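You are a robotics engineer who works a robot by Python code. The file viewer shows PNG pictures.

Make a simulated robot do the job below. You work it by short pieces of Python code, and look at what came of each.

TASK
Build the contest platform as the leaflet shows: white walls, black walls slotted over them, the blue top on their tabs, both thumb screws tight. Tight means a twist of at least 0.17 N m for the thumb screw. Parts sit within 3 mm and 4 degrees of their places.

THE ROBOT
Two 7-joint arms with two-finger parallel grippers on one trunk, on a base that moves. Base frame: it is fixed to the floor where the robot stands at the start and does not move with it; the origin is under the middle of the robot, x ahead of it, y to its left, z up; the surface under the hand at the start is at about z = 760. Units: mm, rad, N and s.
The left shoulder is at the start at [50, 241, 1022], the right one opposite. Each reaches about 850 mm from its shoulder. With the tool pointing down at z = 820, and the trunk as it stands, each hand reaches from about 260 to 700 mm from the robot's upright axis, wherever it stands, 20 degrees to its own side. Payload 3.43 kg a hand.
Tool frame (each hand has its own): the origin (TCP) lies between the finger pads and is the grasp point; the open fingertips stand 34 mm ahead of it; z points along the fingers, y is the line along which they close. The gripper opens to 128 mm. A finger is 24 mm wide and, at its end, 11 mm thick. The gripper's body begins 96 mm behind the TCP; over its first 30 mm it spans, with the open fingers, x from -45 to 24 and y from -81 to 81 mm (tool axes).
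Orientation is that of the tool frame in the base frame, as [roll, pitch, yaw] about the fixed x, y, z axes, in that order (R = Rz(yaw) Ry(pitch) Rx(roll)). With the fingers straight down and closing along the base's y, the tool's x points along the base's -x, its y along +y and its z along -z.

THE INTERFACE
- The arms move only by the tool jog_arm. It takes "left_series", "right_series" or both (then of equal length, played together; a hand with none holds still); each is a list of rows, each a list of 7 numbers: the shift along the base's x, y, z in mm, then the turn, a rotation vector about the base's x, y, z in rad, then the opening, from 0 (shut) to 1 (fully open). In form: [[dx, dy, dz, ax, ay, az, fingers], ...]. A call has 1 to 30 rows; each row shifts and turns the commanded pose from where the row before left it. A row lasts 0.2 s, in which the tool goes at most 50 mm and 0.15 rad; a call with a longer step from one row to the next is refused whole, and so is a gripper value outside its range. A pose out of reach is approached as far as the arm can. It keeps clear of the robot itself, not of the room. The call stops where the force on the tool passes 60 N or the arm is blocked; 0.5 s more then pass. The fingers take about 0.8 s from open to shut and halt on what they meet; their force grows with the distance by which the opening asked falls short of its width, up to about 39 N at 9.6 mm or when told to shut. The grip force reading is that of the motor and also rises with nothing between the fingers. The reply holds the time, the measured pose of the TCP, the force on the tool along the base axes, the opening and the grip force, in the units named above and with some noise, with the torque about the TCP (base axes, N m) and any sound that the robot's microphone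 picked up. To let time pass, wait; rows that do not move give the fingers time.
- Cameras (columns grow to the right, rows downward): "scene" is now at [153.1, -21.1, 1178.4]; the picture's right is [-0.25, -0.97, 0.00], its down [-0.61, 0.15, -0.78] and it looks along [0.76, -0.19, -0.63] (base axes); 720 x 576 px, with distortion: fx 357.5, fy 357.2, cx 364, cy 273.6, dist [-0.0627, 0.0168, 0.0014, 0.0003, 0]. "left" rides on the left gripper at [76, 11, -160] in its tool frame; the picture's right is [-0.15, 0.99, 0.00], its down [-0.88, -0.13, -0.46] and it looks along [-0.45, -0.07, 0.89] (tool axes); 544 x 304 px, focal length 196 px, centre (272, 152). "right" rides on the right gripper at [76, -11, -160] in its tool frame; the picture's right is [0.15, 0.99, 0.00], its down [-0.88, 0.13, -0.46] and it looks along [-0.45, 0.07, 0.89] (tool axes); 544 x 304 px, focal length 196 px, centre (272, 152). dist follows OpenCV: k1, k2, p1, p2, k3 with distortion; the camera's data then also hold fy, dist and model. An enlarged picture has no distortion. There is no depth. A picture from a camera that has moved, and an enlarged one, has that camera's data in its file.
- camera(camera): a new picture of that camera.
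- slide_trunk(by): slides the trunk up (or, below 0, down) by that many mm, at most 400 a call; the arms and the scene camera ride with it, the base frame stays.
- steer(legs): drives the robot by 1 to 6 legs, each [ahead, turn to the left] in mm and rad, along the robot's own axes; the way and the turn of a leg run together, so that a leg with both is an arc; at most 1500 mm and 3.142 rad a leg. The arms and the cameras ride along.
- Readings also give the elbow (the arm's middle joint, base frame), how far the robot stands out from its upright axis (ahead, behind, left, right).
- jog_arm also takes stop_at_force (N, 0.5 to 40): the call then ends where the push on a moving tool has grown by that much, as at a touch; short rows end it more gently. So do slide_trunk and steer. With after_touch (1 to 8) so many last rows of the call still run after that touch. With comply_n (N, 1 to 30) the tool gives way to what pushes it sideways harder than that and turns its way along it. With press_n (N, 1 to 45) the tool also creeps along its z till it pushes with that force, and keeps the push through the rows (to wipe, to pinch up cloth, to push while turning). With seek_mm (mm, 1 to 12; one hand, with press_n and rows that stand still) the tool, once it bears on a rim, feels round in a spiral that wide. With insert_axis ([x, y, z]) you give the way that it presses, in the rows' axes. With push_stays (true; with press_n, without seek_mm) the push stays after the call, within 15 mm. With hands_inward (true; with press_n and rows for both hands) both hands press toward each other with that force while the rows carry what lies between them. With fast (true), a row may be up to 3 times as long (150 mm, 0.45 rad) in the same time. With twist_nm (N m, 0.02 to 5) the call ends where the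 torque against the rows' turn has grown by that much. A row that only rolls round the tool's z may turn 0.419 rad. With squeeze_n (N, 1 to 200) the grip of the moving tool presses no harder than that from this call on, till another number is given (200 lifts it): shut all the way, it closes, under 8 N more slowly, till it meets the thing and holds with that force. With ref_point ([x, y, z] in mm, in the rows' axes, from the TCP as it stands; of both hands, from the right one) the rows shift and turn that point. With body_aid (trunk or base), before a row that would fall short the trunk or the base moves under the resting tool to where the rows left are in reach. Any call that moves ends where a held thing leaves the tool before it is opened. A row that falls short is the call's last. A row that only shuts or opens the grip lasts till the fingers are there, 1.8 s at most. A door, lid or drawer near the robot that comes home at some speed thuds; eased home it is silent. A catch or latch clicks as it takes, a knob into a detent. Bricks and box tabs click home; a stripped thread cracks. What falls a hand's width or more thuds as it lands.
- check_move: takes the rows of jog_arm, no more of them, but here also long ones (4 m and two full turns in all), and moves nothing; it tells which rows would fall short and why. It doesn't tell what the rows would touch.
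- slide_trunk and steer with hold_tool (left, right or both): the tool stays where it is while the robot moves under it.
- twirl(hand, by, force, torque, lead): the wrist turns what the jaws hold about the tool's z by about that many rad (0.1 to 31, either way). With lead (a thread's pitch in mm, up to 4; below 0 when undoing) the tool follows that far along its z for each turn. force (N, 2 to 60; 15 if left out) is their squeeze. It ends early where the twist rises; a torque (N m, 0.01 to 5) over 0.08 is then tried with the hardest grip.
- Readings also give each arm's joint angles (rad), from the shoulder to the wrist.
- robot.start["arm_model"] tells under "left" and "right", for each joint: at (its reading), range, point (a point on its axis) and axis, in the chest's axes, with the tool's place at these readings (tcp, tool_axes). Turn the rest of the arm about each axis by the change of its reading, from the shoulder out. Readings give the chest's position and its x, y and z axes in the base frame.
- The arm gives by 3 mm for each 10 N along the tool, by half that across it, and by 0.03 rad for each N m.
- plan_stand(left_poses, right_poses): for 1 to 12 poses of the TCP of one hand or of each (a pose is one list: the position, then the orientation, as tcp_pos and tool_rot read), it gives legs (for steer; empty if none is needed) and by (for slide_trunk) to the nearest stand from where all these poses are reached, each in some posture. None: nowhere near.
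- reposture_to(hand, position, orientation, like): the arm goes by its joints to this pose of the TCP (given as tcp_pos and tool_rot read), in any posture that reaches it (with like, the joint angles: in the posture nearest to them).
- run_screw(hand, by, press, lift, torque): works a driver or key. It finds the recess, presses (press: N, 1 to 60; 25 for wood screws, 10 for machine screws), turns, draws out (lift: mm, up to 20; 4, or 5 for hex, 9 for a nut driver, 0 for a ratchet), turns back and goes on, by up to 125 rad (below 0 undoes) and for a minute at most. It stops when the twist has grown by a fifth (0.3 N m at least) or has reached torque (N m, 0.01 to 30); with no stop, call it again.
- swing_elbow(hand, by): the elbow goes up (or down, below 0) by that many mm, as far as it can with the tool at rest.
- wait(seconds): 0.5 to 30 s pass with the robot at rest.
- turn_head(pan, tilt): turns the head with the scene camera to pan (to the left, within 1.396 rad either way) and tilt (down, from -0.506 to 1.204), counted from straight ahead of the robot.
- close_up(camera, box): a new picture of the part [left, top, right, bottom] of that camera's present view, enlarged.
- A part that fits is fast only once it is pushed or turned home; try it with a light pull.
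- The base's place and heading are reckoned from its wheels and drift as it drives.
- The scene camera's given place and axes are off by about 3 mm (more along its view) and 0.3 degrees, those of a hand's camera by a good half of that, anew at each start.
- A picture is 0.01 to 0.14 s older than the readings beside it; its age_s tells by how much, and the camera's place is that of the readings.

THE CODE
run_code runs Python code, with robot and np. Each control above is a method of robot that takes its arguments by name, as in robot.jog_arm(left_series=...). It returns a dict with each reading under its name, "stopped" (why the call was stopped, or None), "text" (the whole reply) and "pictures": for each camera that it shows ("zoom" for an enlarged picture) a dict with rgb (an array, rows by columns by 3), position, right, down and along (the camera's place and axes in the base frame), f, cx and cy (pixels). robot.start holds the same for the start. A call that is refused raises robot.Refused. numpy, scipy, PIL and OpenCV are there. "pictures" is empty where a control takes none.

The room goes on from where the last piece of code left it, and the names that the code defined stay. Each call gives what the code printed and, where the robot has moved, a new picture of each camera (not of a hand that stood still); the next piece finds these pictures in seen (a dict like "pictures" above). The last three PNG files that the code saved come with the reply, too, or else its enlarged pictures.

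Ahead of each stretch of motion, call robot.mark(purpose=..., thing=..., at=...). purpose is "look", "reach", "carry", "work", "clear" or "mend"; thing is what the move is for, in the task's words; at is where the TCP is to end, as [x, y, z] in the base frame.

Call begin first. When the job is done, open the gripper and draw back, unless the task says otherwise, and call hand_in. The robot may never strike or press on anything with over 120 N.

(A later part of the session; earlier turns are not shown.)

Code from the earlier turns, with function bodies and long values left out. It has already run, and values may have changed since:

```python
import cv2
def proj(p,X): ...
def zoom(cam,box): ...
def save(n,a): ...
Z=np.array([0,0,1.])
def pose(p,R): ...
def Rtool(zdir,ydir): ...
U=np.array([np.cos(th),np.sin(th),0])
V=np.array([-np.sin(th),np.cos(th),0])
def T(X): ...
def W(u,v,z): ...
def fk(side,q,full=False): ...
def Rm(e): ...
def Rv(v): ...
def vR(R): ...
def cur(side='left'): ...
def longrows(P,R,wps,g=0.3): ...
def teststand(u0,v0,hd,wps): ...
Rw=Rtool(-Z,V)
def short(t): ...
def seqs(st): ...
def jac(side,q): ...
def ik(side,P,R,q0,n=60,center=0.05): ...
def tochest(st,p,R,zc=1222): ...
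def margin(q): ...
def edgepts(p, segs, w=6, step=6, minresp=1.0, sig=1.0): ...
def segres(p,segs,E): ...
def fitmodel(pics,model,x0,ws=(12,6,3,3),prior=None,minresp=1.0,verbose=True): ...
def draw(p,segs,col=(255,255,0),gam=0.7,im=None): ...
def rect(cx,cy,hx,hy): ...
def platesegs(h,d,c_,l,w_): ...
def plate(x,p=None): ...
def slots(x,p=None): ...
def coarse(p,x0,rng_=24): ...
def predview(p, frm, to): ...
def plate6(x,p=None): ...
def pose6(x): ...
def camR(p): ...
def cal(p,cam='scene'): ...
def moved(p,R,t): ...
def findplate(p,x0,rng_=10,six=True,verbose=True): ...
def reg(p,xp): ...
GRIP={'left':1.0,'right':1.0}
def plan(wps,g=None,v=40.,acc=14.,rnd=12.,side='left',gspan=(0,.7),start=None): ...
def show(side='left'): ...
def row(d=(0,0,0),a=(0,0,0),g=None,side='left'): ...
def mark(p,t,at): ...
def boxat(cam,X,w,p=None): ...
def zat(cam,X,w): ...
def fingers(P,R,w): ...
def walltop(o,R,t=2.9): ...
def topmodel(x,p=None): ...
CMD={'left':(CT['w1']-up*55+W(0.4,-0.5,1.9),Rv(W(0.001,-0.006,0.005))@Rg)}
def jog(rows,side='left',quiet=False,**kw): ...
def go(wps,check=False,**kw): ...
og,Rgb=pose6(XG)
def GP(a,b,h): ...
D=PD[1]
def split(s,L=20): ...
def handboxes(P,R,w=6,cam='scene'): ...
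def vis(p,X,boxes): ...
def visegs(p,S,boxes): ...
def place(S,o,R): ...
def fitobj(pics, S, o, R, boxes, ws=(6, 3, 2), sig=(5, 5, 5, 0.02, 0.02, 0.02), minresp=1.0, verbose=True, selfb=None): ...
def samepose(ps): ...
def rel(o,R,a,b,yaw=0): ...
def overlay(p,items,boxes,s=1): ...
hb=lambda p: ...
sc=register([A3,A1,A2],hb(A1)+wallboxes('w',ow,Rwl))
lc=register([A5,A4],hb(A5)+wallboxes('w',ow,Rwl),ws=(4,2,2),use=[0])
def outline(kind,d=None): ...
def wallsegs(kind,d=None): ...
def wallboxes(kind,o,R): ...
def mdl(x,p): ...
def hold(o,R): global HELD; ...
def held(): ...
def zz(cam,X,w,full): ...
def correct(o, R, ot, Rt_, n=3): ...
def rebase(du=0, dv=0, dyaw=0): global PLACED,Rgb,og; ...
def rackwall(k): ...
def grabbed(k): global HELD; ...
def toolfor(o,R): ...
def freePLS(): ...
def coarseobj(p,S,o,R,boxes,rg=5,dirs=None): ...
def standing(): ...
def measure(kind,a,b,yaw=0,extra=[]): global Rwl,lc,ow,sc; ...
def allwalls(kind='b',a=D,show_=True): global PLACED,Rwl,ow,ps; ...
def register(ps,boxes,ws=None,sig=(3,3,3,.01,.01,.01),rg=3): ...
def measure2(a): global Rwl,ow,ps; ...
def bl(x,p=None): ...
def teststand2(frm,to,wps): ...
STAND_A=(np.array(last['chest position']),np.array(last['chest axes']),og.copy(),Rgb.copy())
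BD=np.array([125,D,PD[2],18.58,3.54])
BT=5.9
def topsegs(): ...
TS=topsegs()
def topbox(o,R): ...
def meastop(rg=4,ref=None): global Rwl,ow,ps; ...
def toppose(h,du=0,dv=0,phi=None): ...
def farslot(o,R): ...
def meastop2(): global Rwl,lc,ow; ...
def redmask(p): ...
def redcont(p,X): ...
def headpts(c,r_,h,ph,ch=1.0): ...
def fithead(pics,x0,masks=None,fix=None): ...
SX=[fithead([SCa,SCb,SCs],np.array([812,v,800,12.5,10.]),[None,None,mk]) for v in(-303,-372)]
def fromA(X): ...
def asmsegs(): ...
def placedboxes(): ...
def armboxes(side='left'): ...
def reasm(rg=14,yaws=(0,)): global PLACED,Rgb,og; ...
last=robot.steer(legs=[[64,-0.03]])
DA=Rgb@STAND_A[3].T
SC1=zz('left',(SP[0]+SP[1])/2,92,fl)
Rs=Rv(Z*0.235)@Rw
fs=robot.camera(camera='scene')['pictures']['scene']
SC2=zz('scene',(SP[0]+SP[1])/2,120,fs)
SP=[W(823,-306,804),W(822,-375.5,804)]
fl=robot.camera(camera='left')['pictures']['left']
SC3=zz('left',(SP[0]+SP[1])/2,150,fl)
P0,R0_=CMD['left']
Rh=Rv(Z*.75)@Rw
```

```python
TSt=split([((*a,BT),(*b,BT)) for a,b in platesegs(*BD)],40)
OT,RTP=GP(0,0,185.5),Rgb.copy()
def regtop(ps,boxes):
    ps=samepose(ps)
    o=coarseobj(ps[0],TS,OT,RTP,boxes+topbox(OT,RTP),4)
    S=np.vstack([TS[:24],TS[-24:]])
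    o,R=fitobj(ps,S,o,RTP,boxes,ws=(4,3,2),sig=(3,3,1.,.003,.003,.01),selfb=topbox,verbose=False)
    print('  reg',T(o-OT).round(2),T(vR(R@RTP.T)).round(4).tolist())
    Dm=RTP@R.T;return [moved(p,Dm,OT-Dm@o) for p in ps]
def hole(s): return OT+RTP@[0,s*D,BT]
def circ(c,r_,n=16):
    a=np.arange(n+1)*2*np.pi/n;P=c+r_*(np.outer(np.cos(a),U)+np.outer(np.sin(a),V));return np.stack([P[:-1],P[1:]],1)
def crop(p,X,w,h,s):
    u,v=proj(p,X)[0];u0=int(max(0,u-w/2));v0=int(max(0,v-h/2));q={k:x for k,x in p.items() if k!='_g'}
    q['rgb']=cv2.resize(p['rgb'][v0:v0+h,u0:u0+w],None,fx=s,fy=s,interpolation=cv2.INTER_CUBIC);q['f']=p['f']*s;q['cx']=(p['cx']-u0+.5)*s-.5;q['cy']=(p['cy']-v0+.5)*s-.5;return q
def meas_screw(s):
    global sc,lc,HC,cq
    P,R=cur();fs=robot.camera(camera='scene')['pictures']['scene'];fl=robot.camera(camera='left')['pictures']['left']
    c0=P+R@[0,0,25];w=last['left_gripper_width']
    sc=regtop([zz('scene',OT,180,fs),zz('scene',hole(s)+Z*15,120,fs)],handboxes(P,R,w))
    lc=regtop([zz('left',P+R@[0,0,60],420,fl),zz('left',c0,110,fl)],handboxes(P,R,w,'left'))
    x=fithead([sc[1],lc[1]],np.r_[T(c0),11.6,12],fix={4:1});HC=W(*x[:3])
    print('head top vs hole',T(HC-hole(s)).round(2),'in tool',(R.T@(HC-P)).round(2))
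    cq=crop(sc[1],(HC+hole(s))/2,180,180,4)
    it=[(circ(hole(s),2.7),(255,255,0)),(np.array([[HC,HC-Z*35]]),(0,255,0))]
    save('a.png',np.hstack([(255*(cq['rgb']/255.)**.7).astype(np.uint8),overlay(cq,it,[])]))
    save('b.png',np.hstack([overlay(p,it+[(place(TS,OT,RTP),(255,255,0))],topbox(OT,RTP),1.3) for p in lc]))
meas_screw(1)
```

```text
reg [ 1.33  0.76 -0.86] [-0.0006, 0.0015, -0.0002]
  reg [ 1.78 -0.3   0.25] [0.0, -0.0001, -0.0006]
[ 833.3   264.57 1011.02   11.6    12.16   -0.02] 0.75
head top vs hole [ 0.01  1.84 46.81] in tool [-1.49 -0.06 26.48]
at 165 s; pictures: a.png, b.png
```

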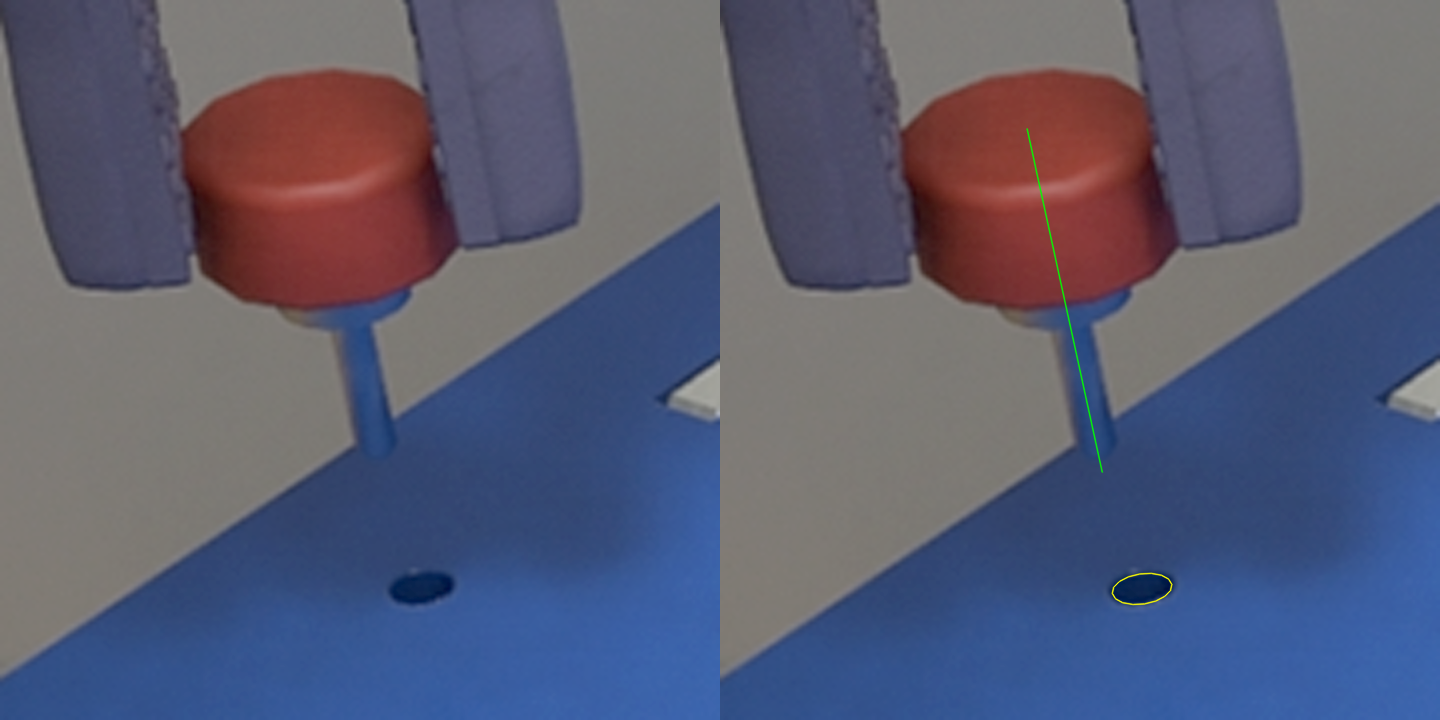

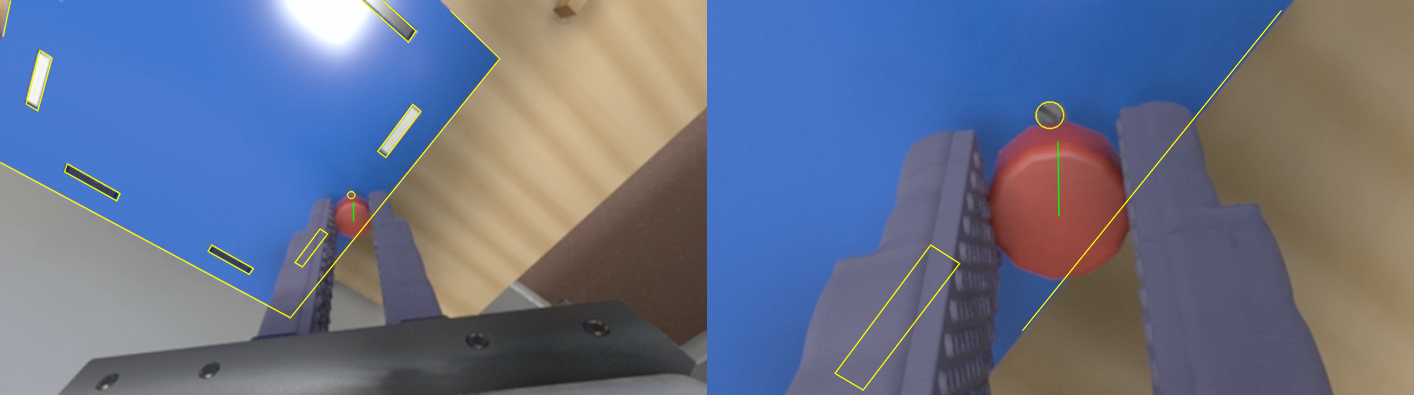

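```python
jog([row(W(0.1,-0.55,-3.9))]*3)
meas_screw(1)
```

```text
t 166.5 T [ 833.5  262.1 1024.9] rot [-0.0048, -0.0008, 0.7486] F [-1.1  0.6 -0.6] M [ 0.02  0.01 -0.02] w 21.7 18.9 q [1.386, 1.323, -1.107, 0.799, 1.342, -1.738, 0.567] elb [ 544.  188. 1215.] chest [103.3, -318.7, 1222.7] ["left joints allow a turn about the tool's z of: [3.491, -2.443]"]
   meas-cmd [-0.   1.   0.4] [-0.004, -0.0024, -0.0014]
  reg [ 1.34  0.82 -0.93] [-0.0005, 0.0016, -0.0002]
  reg [ 1.77 -0.33 -0.16] [-0.0002, 0.0001, -0.0014]
[832.31 263.21 998.84  11.57  12.12  -0.02] 0.78
head top vs hole [-0.98  0.47 34.63] in tool [ 0.11  1.73 26.05]
at 166 s; pictures: scene, left, a.png, b.png
```

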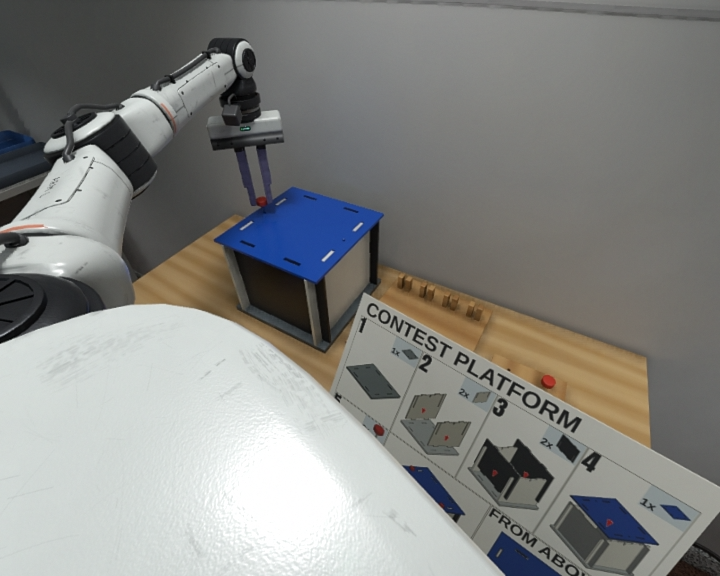

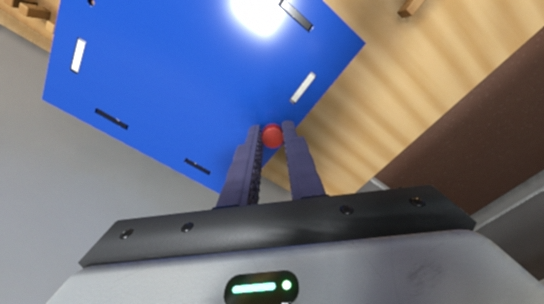

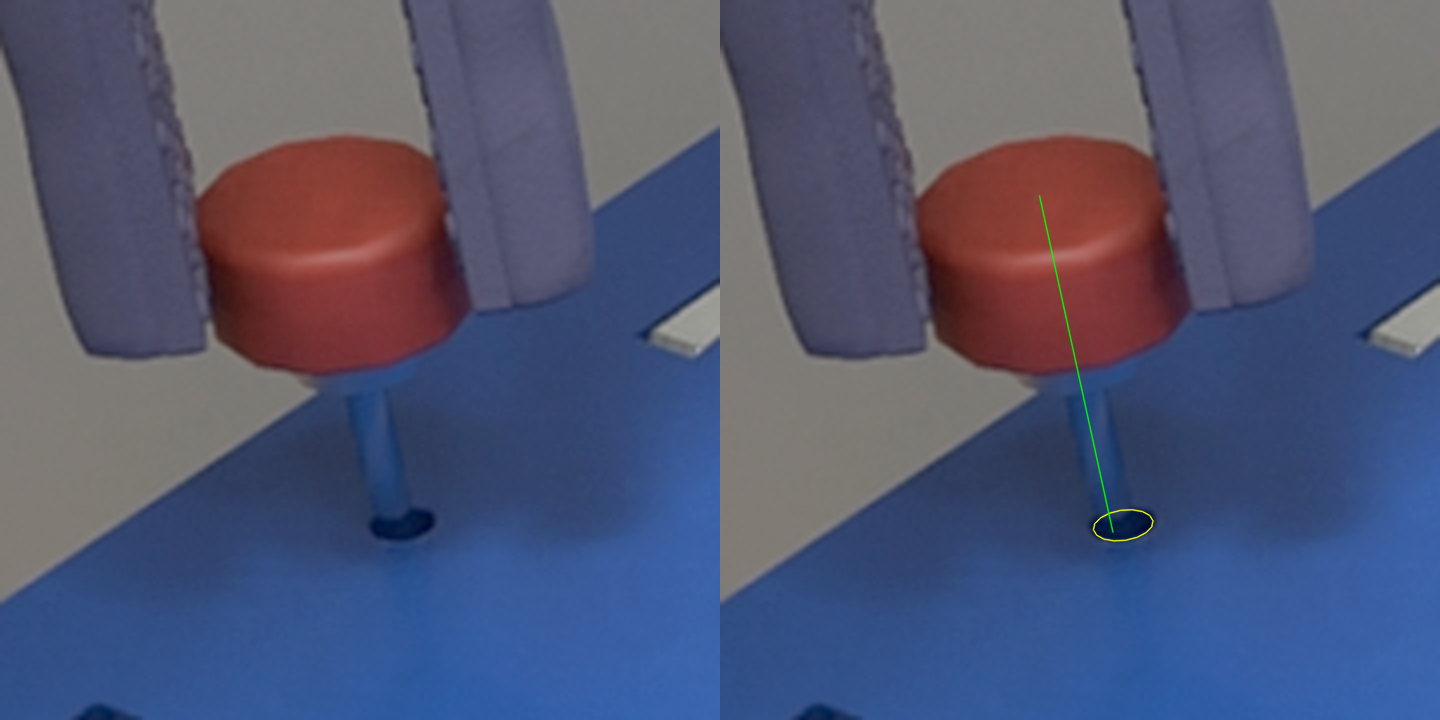

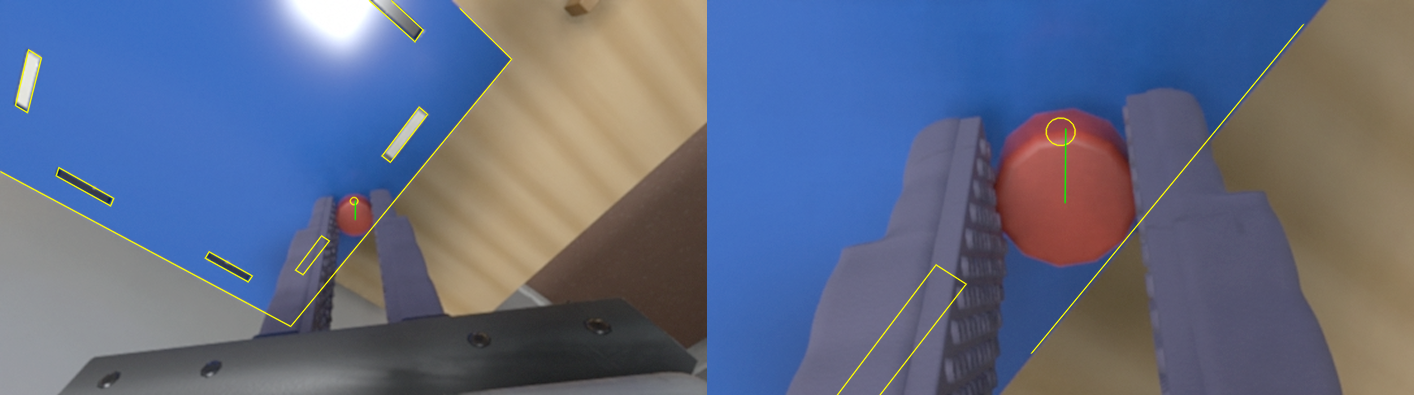

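```python
mark('work','thumb screw',cur()[0]-Z*17)
jog([row(W(0.45,-0.25,-0.4))]*2+[row(W(0,0,-1.6))]*10,stop_at_force=4)
meas_screw(1)
```

```text
t 169.4 T [ 832.3  259.3 1010.1] rot [-0.0038, -0.0004, 0.7486] F [0.3 1.2 1. ] M [0.03 0.04 0.01] w 21.9 19.3 q [1.342, 1.325, -1.108, 0.803, 1.367, -1.702, 0.572] elb [ 544.  191. 1210.] chest [103.3, -318.7, 1222.7] ["left joints allow a turn about the tool's z of: [3.491, -2.443]", "stopped in row 12 (left hand): the force on the tool changed by as much as was asked; the commanded pose now lies on the row's line, as far along as the tool got"]
   meas-cmd [0. 0. 0.] [0.0, 0.0, 0.0]
  reg [ 0.95  0.26 -0.81] [-0.0005, 0.0015, -0.0011]
  reg [ 0.62 -1.82 -0.14] [0.0, 0.0001, -0.0024]
[833.69 263.28 983.61  11.56  12.24   0.5 ] 0.74
head top vs hole [ 0.4   0.55 19.4 ] in tool [-3.8   2.08 26.48]
at 169 s; pictures: scene, left, a.png, b.png
```

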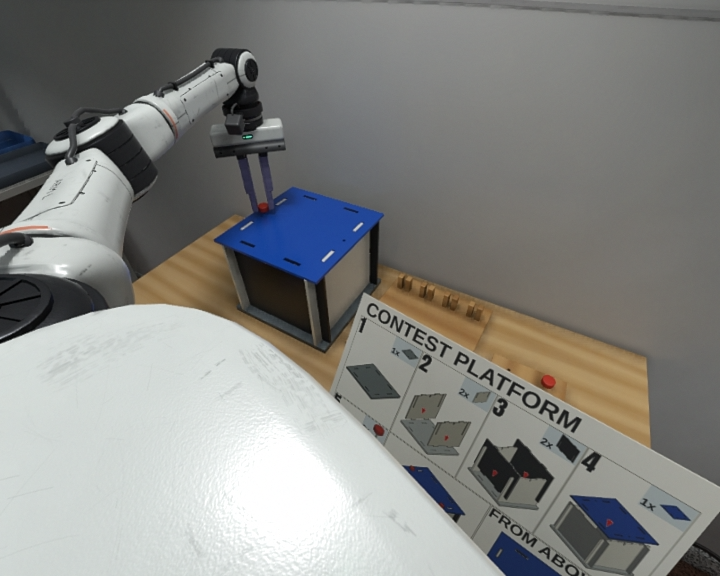

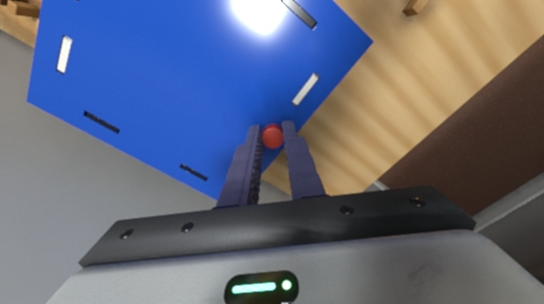

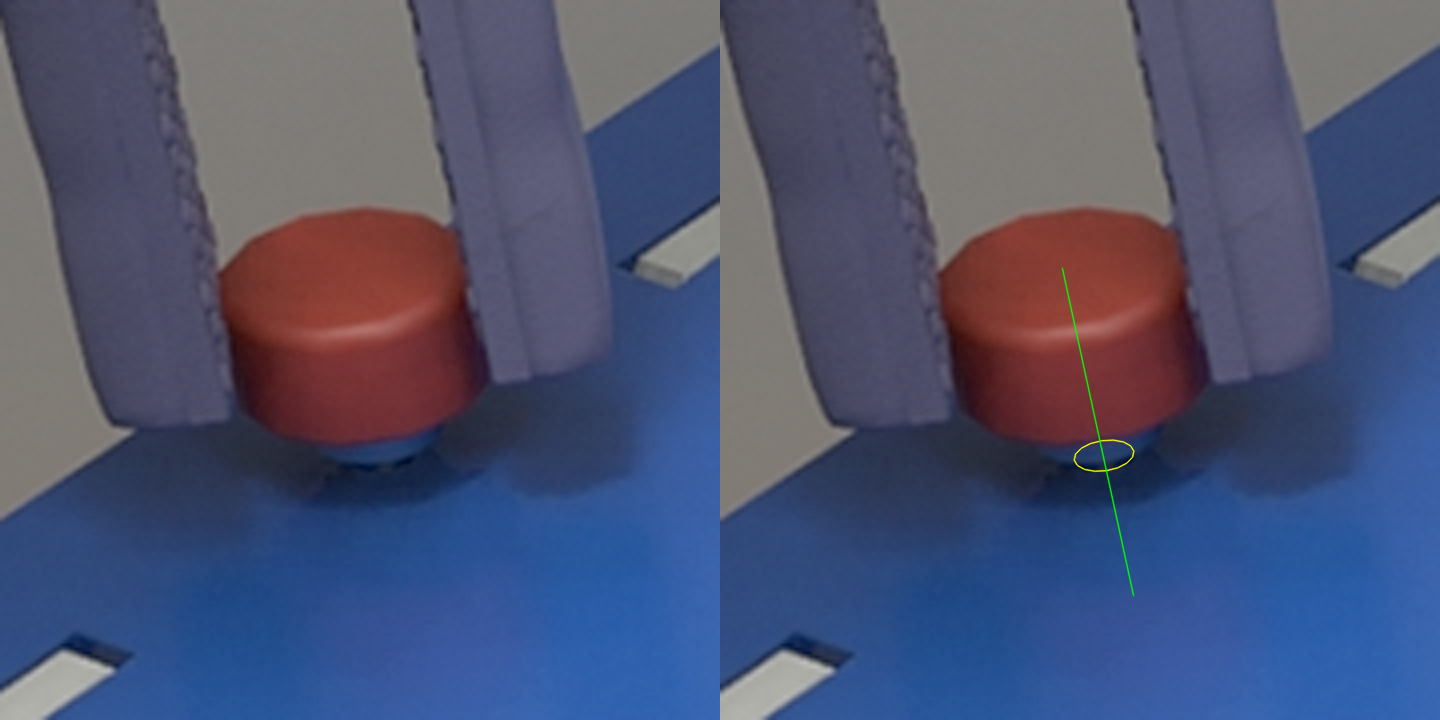

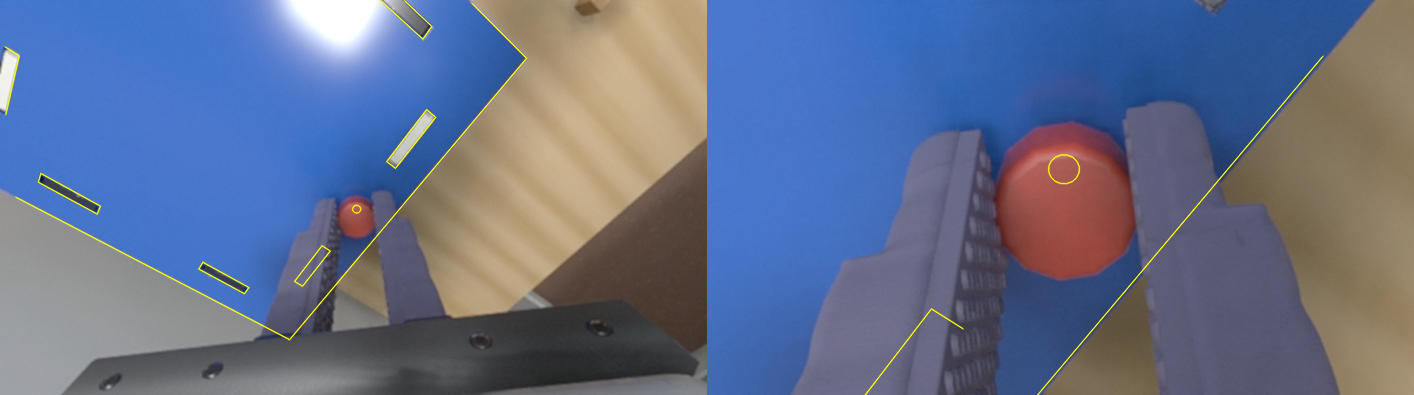

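```python
def intool(zt=26.3):
    r_=robot.camera(camera='left');fl=r_['pictures']['left'];P,R=cur();c0=P+R@[0,0,zt]
    p=zz('left',c0,92,fl)
    x=fithead([p],np.r_[T(c0),11.6,12],fix={2:30,4:3});e=R.T@(W(*x[:3])-P);print('in tool',e.round(2),'table axes',T(R@[e[0],e[1],0]).round(2))
    S=np.array(fingers(P,R,last['left_gripper_width']))
    save('c.png',overlay(p,[(S,(255,255,0)),(circ(c0,11.6,24),(0,255,0))],[],2));return R@[e[0],e[1],0]
e=intool()
```

```text
[834.52 261.47 983.8   11.56  13.02   0.51] 0.87
in tool [-3.18  0.18 26.3 ] table axes [ 2.2  2.3 -0. ]
at 169 s; pictures: c.png
```

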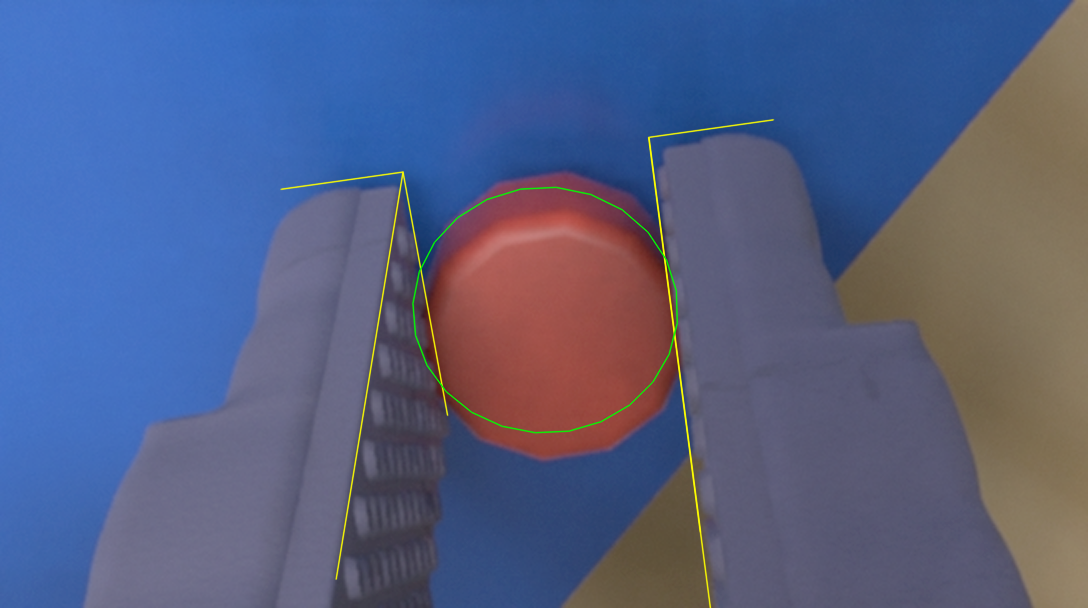

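```python
jog([row(g=0.235)]*2+[row(W(1.3,1.6,-1.5),g=0.235),row(g=0.235)])
last=robot.twirl(hand='left',by=31,force=15,torque=0.25,lead=0.7);show()
CMD['left']=cur();GRIP['left']=last['left_gripper_width']/128
meas_screw(1)
```

```text
t 171.0 T [ 835.1  262.3 1008.1] rot [-0.005, -0.003, 0.7476] F [-0.4 -0.3  0.2] M [-0.    0.01  0.01] w 29.4 0.1 q [1.346, 1.311, -1.108, 0.777, 1.358, -1.698, 0.559] elb [ 543.  186. 1210.] chest [103.2, -318.7, 1222.7] ["left joints allow a turn about the tool's z of: [3.491, -2.443]"]
   meas-cmd [ 1.6  1.5 -0.5] [-0.0001, -0.0028, -0.001]
t 241.8 T [ 834.5  262.7 1006. ] rot [-0.0103, -0.0031, 0.5856] F [ 0.8 -0.6 -1.2] M [0.03 0.   0.02] w 35.6 0.1 q [0.934, 1.054, 0.037, 0.777, 0.56, -1.944, 0.213] elb [ 571.  150. 1149.] chest [103.3, -318.7, 1222.7] ['fingers rolled: 25.203', 'strokes: 12', 'stopped: the twist at the wrist rose to the torque asked for']
  reg [ 1.    1.11 -0.85] [-0.0007, 0.0015, 0.0011]
  reg [1.29 0.03 0.01] [-0.0002, 0.0001, -0.0006]
[834.02 263.06 980.51  11.64  12.18   0.35] 0.56
head top vs hole [ 0.74  0.33 16.3 ] in tool [ 0.26  0.83 25.48]
at 242 s; pictures: scene, left, a.png, b.png
```

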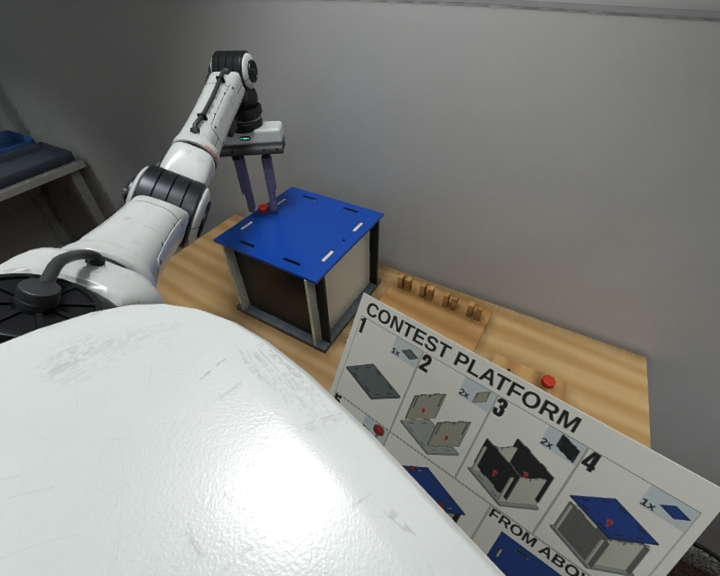

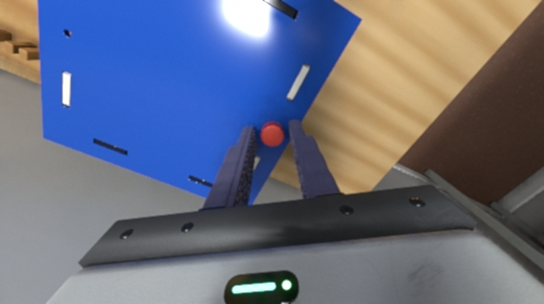

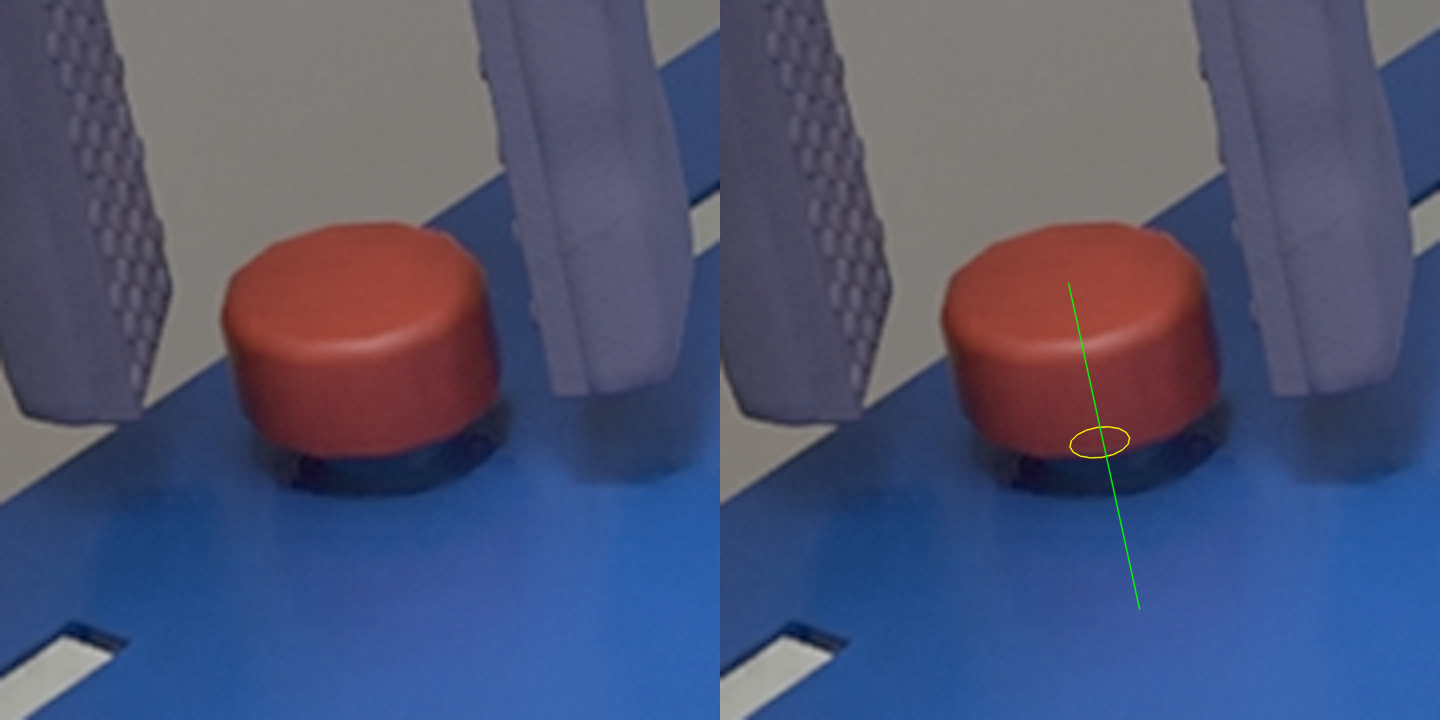

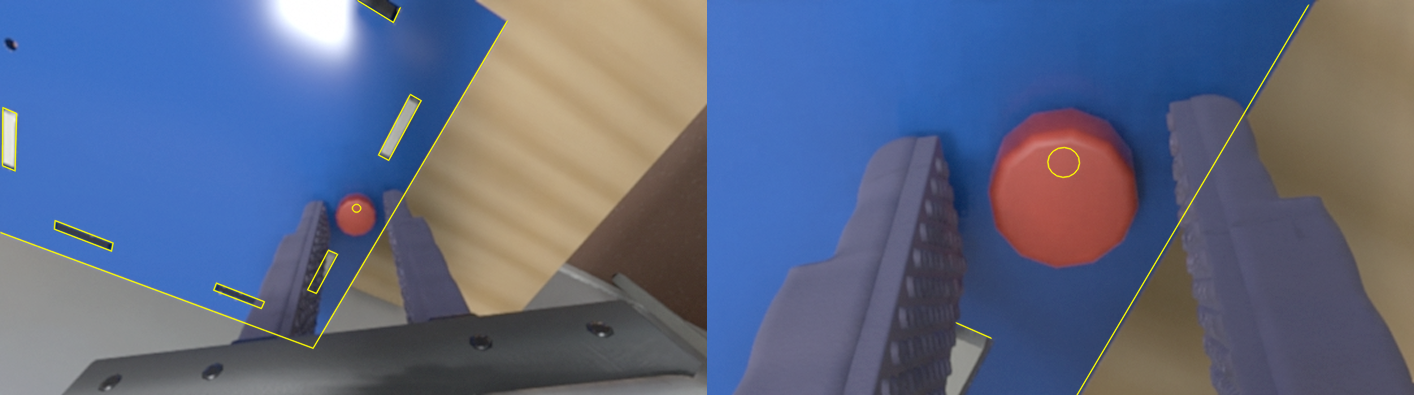

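```python
P,R=CMD['left'];Rs=Rv(Z*0.25)@Rw;S2_=W(822.8,-374.6,803.2)
mark('reach','thumb screw',S2_+Z*24)
go([(P+Z*45,R),(W(825,-30,1050),Rv(Z*.4)@Rw),(W(822,-330,1010),Rs)],g=0.33,check=True,rnd=10)
el=last['left_elbow'][2];print(el)
if el<1235:
    last=robot.swing_elbow(hand='left',by=float(1250-el));show()
```

```text
t 246.2 T [ 822.2 -330.6 1009.9] rot [-0.0006, -0.0001, 0.2504] F [ 0.2 -0.   0. ] M [ 0.01 -0.04  0.  ] w 41.7 0.0 q [1.426, 0.321, -1.189, 1.044, 1.278, -1.785, 1.286] elb [ 653.  -87. 1187.] chest [103.3, -318.6, 1222.7] ["left joints allow a turn about the tool's z of: [4.189, -1.745]"]
   meas-cmd [ 0.2 -0.6 -0.1] [-0.0006, -0.0001, 0.0004]
1187.4
t 247.5 T [ 822.8 -328.3 1010.5] rot [0.0007, -0.0009, 0.2474] F [-0.1 -0.3 -0.3] M [ 0.    0.02 -0.02] w 41.7 0.1 q [1.679, 0.349, -1.691, 1.037, 1.698, -1.553, 1.304] elb [ 657.  -80. 1249.] chest [103.5, -320.4, 1220.0] []
at 247 s; pictures: scene, left
```

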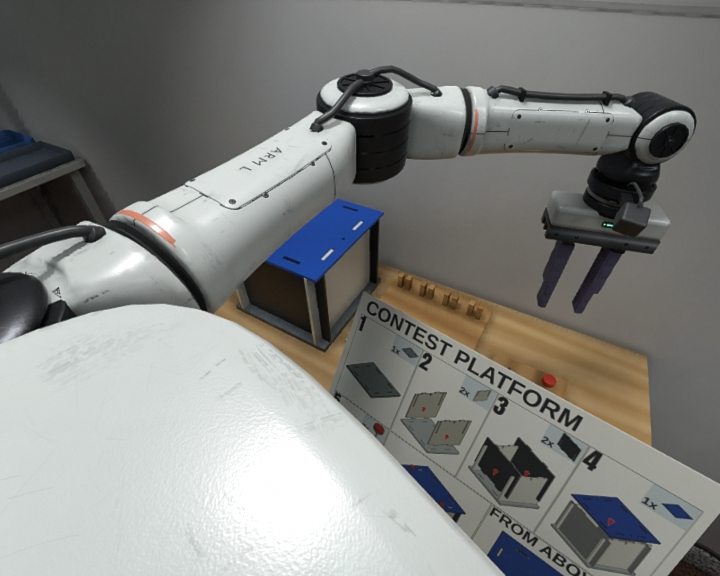

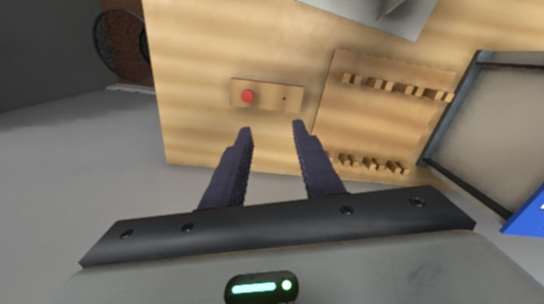

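```python
go([(S2_+Z*42,Rs)],v=32,acc=8,check=True)
# hand camera fixed in the tool frame, aligned on the fingertips
def toolcam(p):
    P,R=cur();A=np.array([[-0.1464,0.9892,0],[-0.8797,-0.1304,-0.4573],[-0.4524,-0.0666,0.8894]]);q=dict(p)
    q['position']=P+R@[76,11,-160];q['right'],q['down'],q['along']=[R@a for a in A];return q
def intool(zt):
    P,R=cur();fl=toolcam(robot.camera(camera='left')['pictures']['left']);c0=P+R@[0,0,zt]
    p=toolcam(zoom('left',boxat('left',c0,92,fl)))
    x=fithead([p],np.r_[T(c0),11.6,12],fix={2:30,4:3});e=R.T@(W(*x[:3])-P);print('in tool',e.round(2),'table axes',T(R@[e[0],e[1],0]).round(2))
    S=np.array(fingers(P,R,last['left_gripper_width']))
    save('c.png',overlay(p,[(S,(255,255,0)),(circ(c0,11.6,24),(0,255,0))],[],2));return R@[e[0],e[1],0]
e=intool(cur()[0][2]-802.6)
```

```text
t 250.0 T [ 823.5 -373.8  846.3] rot [0.0025, 0.0013, 0.2474] F [ 0.1 -0.4  0. ] M [ 0.   -0.01 -0.01] w 41.7 0.1 q [1.374, 0.094, -1.728, 0.646, 1.59, -1.311, 1.185] elb [ 634. -153. 1161.] chest [102.0, -319.8, 1224.4] ["left joints allow a turn about the tool's z of: [4.189, -1.745]"]
   meas-cmd [0.7 0.8 1.1] [0.0023, 0.0016, -0.0026]
[ 825.23 -373.14  802.6    11.67   11.91   -0.  ] 0.58
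in tool [-1.9   0.07 43.7 ] table axes [ 1.82  0.53 -0.  ]
at 250 s; pictures: scene, left, c.png
```

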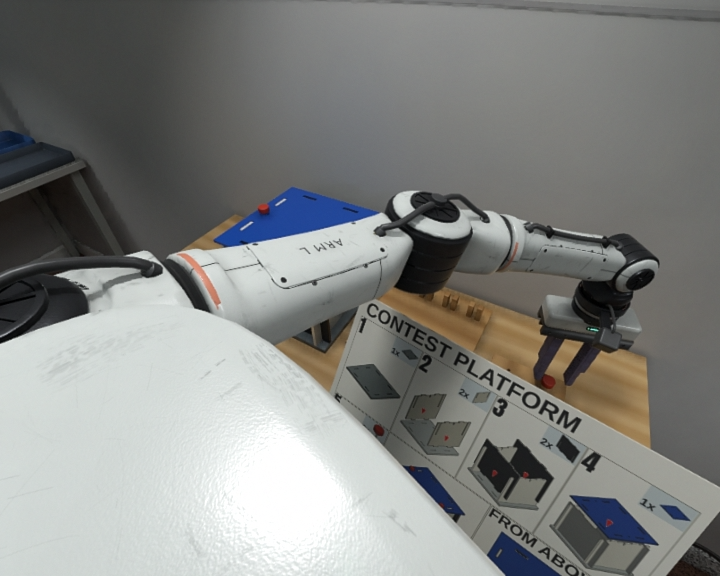

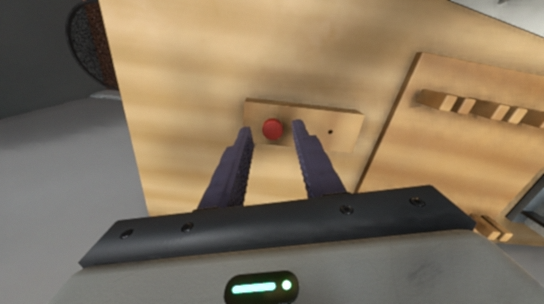

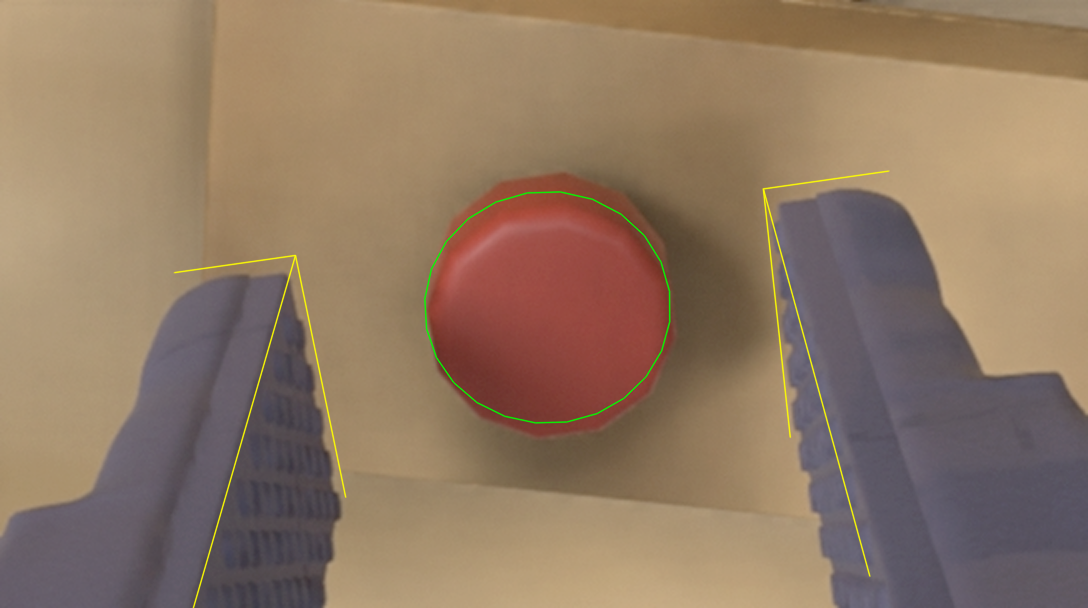

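```python
jog([row(W(0.2,0.07,-6.4))]*3)
jog([row(g=0.0)]*2,squeeze_n=20)
P0,R0_=CMD['left']
mark('carry','thumb screw',hole(-1)+Z*50)
Rh=Rv(Z*.55)@Rw
go([(P0+Z*45,R0_),(W(825,-270,1000),Rv(Z*.3)@Rw),(W(828,-110,1055),Rv(Z*.45)@Rw),(hole(-1)+Z*88-V*30,Rh),(hole(-1)+Z*68,Rh)],check=True,v=40,acc=7,rnd=12)
meas_screw(-1);e=intool(25)
```

```text
t 250.8 T [ 823.5 -376.1  827.2] rot [0.0025, 0.0013, 0.2474] F [-0.  -0.5 -0.6] M [ 0.03  0.   -0.01] w 41.7 0.1 q [1.335, 0.065, -1.724, 0.576, 1.58, -1.285, 1.152] elb [ 629. -161. 1148.] chest [102.1, -320.0, 1224.4] ["left joints allow a turn about the tool's z of: [4.014, -1.745]"]
   meas-cmd [ 0.1 -1.7  1.2] [0.0023, 0.0016, -0.0026]
t 252.4 T [ 823.5 -376.1  827. ] rot [0.0025, 0.0013, 0.2474] F [ 0.   0.2 -0.1] M [-0.01 -0.    0.02] w 22.1 17.4 q [1.335, 0.065, -1.724, 0.576, 1.58, -1.285, 1.152] elb [ 629. -161. 1148.] chest [102.0, -319.9, 1224.4] ["left joints allow a turn about the tool's z of: [4.014, -1.745]"]
   meas-cmd [ 0.1 -1.8  1. ] [0.0023, 0.0016, -0.0026]
t 256.7 T [ 827.7   57.5 1031.4] rot [0.0092, -0.0006, 0.5476] F [ 0.6 -0.7 -0.6] M [ 0.01  0.01 -0.02] w 22.1 17.1 q [1.775, 1.272, -1.695, 1.393, 1.609, -1.656, 1.037] elb [ 555.  179. 1241.] chest [103.6, -320.2, 1222.3] ["left joints allow a turn about the tool's z of: [4.014, -1.92]"]
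   meas-cmd [-0.5 -1.2 -0.8] [0.0089, 0.0019, -0.0024]
  reg [ 1.1   1.18 -0.9 ] [-0.0001, 0.0013, 0.0016]
  reg [ 2.33  0.49 -0.4 ] [-0.0006, -0.0004, -0.0036]
[ 827.57   57.17 1008.24   11.45   12.46   -0.22] 0.66
head top vs hole [-0.63 -1.57 44.07] in tool [ 0.37 -0.45 23.15]
[ 829.32   58.74 1006.4    11.62   12.94    0.27] 0.79
in tool [-1.94 -0.03 25.01] table axes [1.67 0.99 0.01]
at 257 s; pictures: scene, left, a.png, b.png, c.png
```

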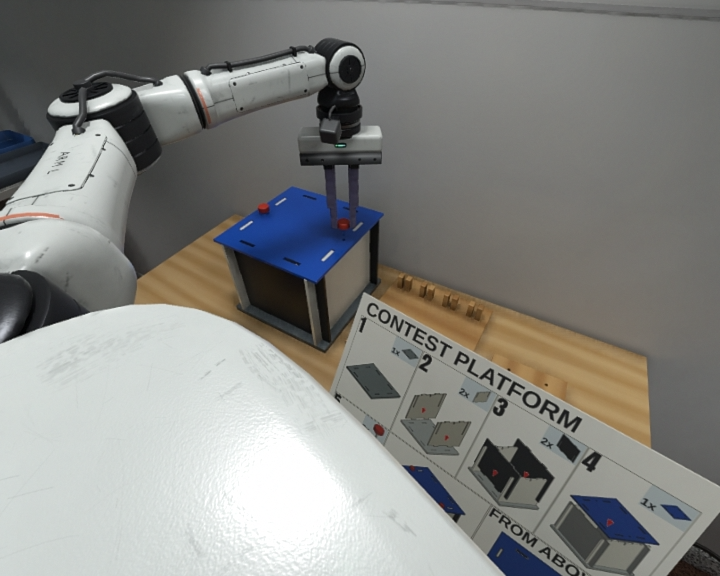

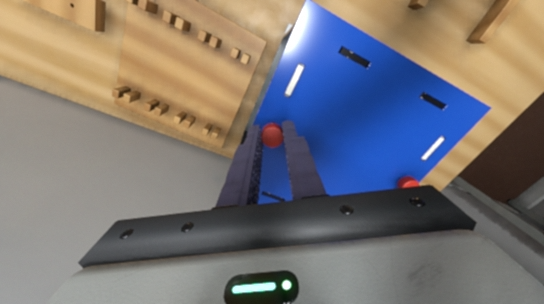

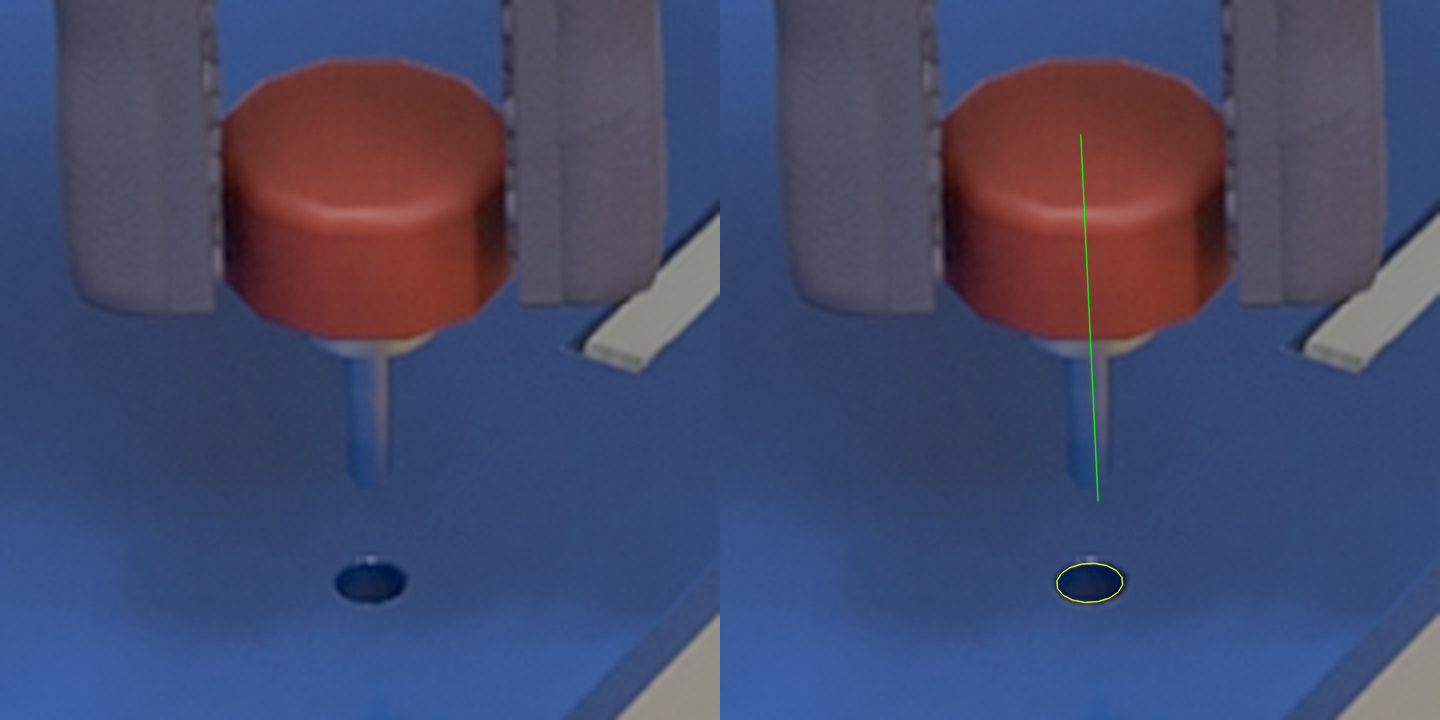

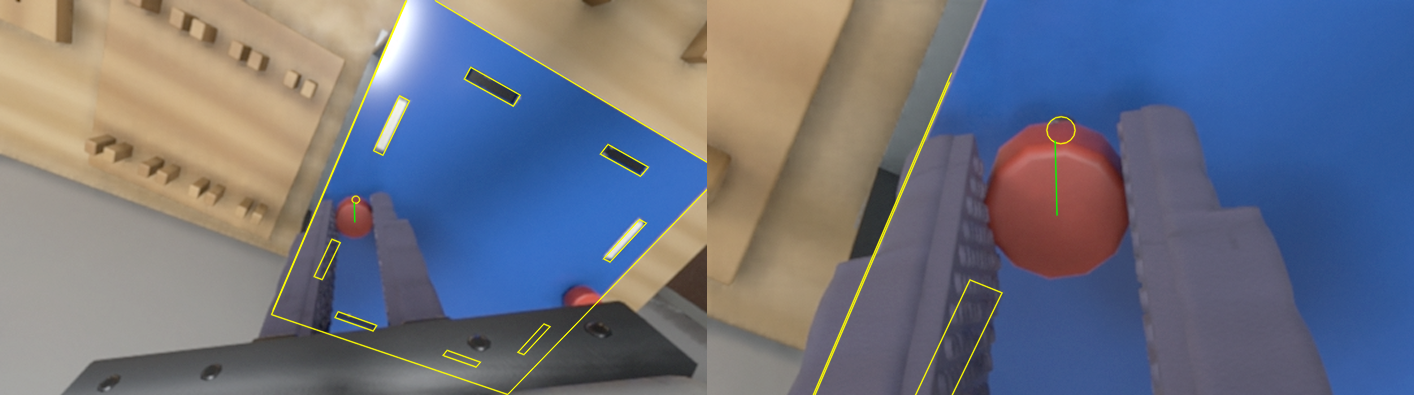

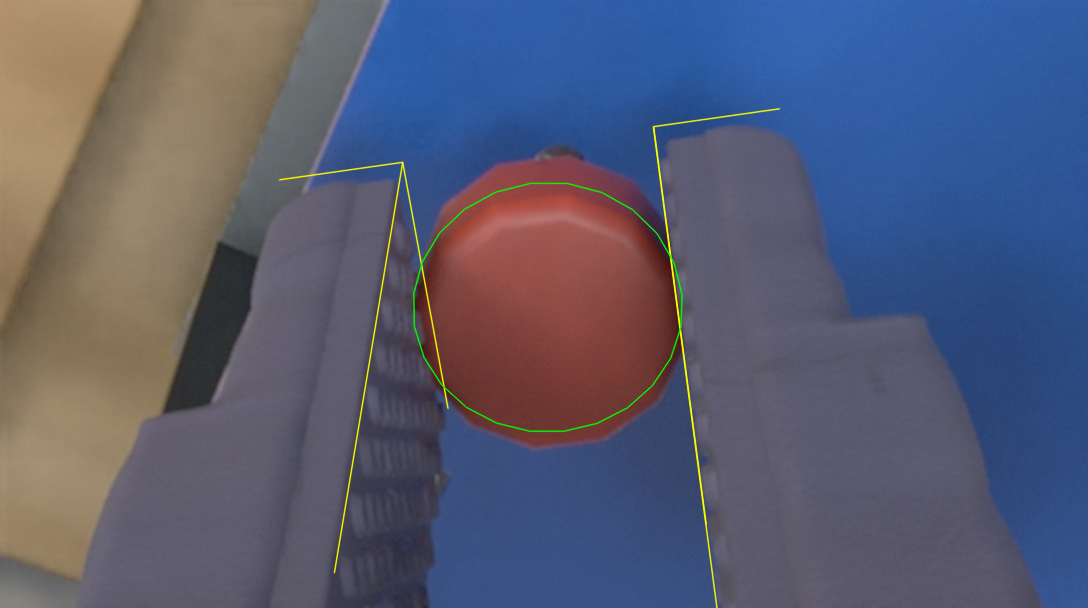

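```python
jog([row(W(0.3,0.5,-3.1),W(-0.0035,-0.001,0))]*3)
meas_screw(-1)
```

```text
t 257.8 T [ 828.9   60.6 1022.6] rot [-0.011, 0.0032, 0.5476] F [-0.1 -0.8 -0.5] M [-0.01  0.01  0.  ] w 22.1 17.5 q [1.754, 1.285, -1.695, 1.384, 1.623, -1.627, 1.018] elb [ 553.  181. 1238.] chest [103.6, -320.3, 1222.3] ["left joints allow a turn about the tool's z of: [4.014, -1.92]"]
   meas-cmd [-0.1  0.4 -0.3] [-0.0008, 0.0031, -0.0024]
  reg [ 0.97  1.01 -0.74] [0.0002, 0.0013, 0.0015]
  reg [2.31 0.97 0.  ] [-0.0002, -0.0, -0.0019]
[828.9   60.49 997.31  11.57  12.16   0.27] 0.7
head top vs hole [ 0.7   1.75 33.13] in tool [-0.04  0.16 25.29]
at 258 s; pictures: scene, left, a.png, b.png
```

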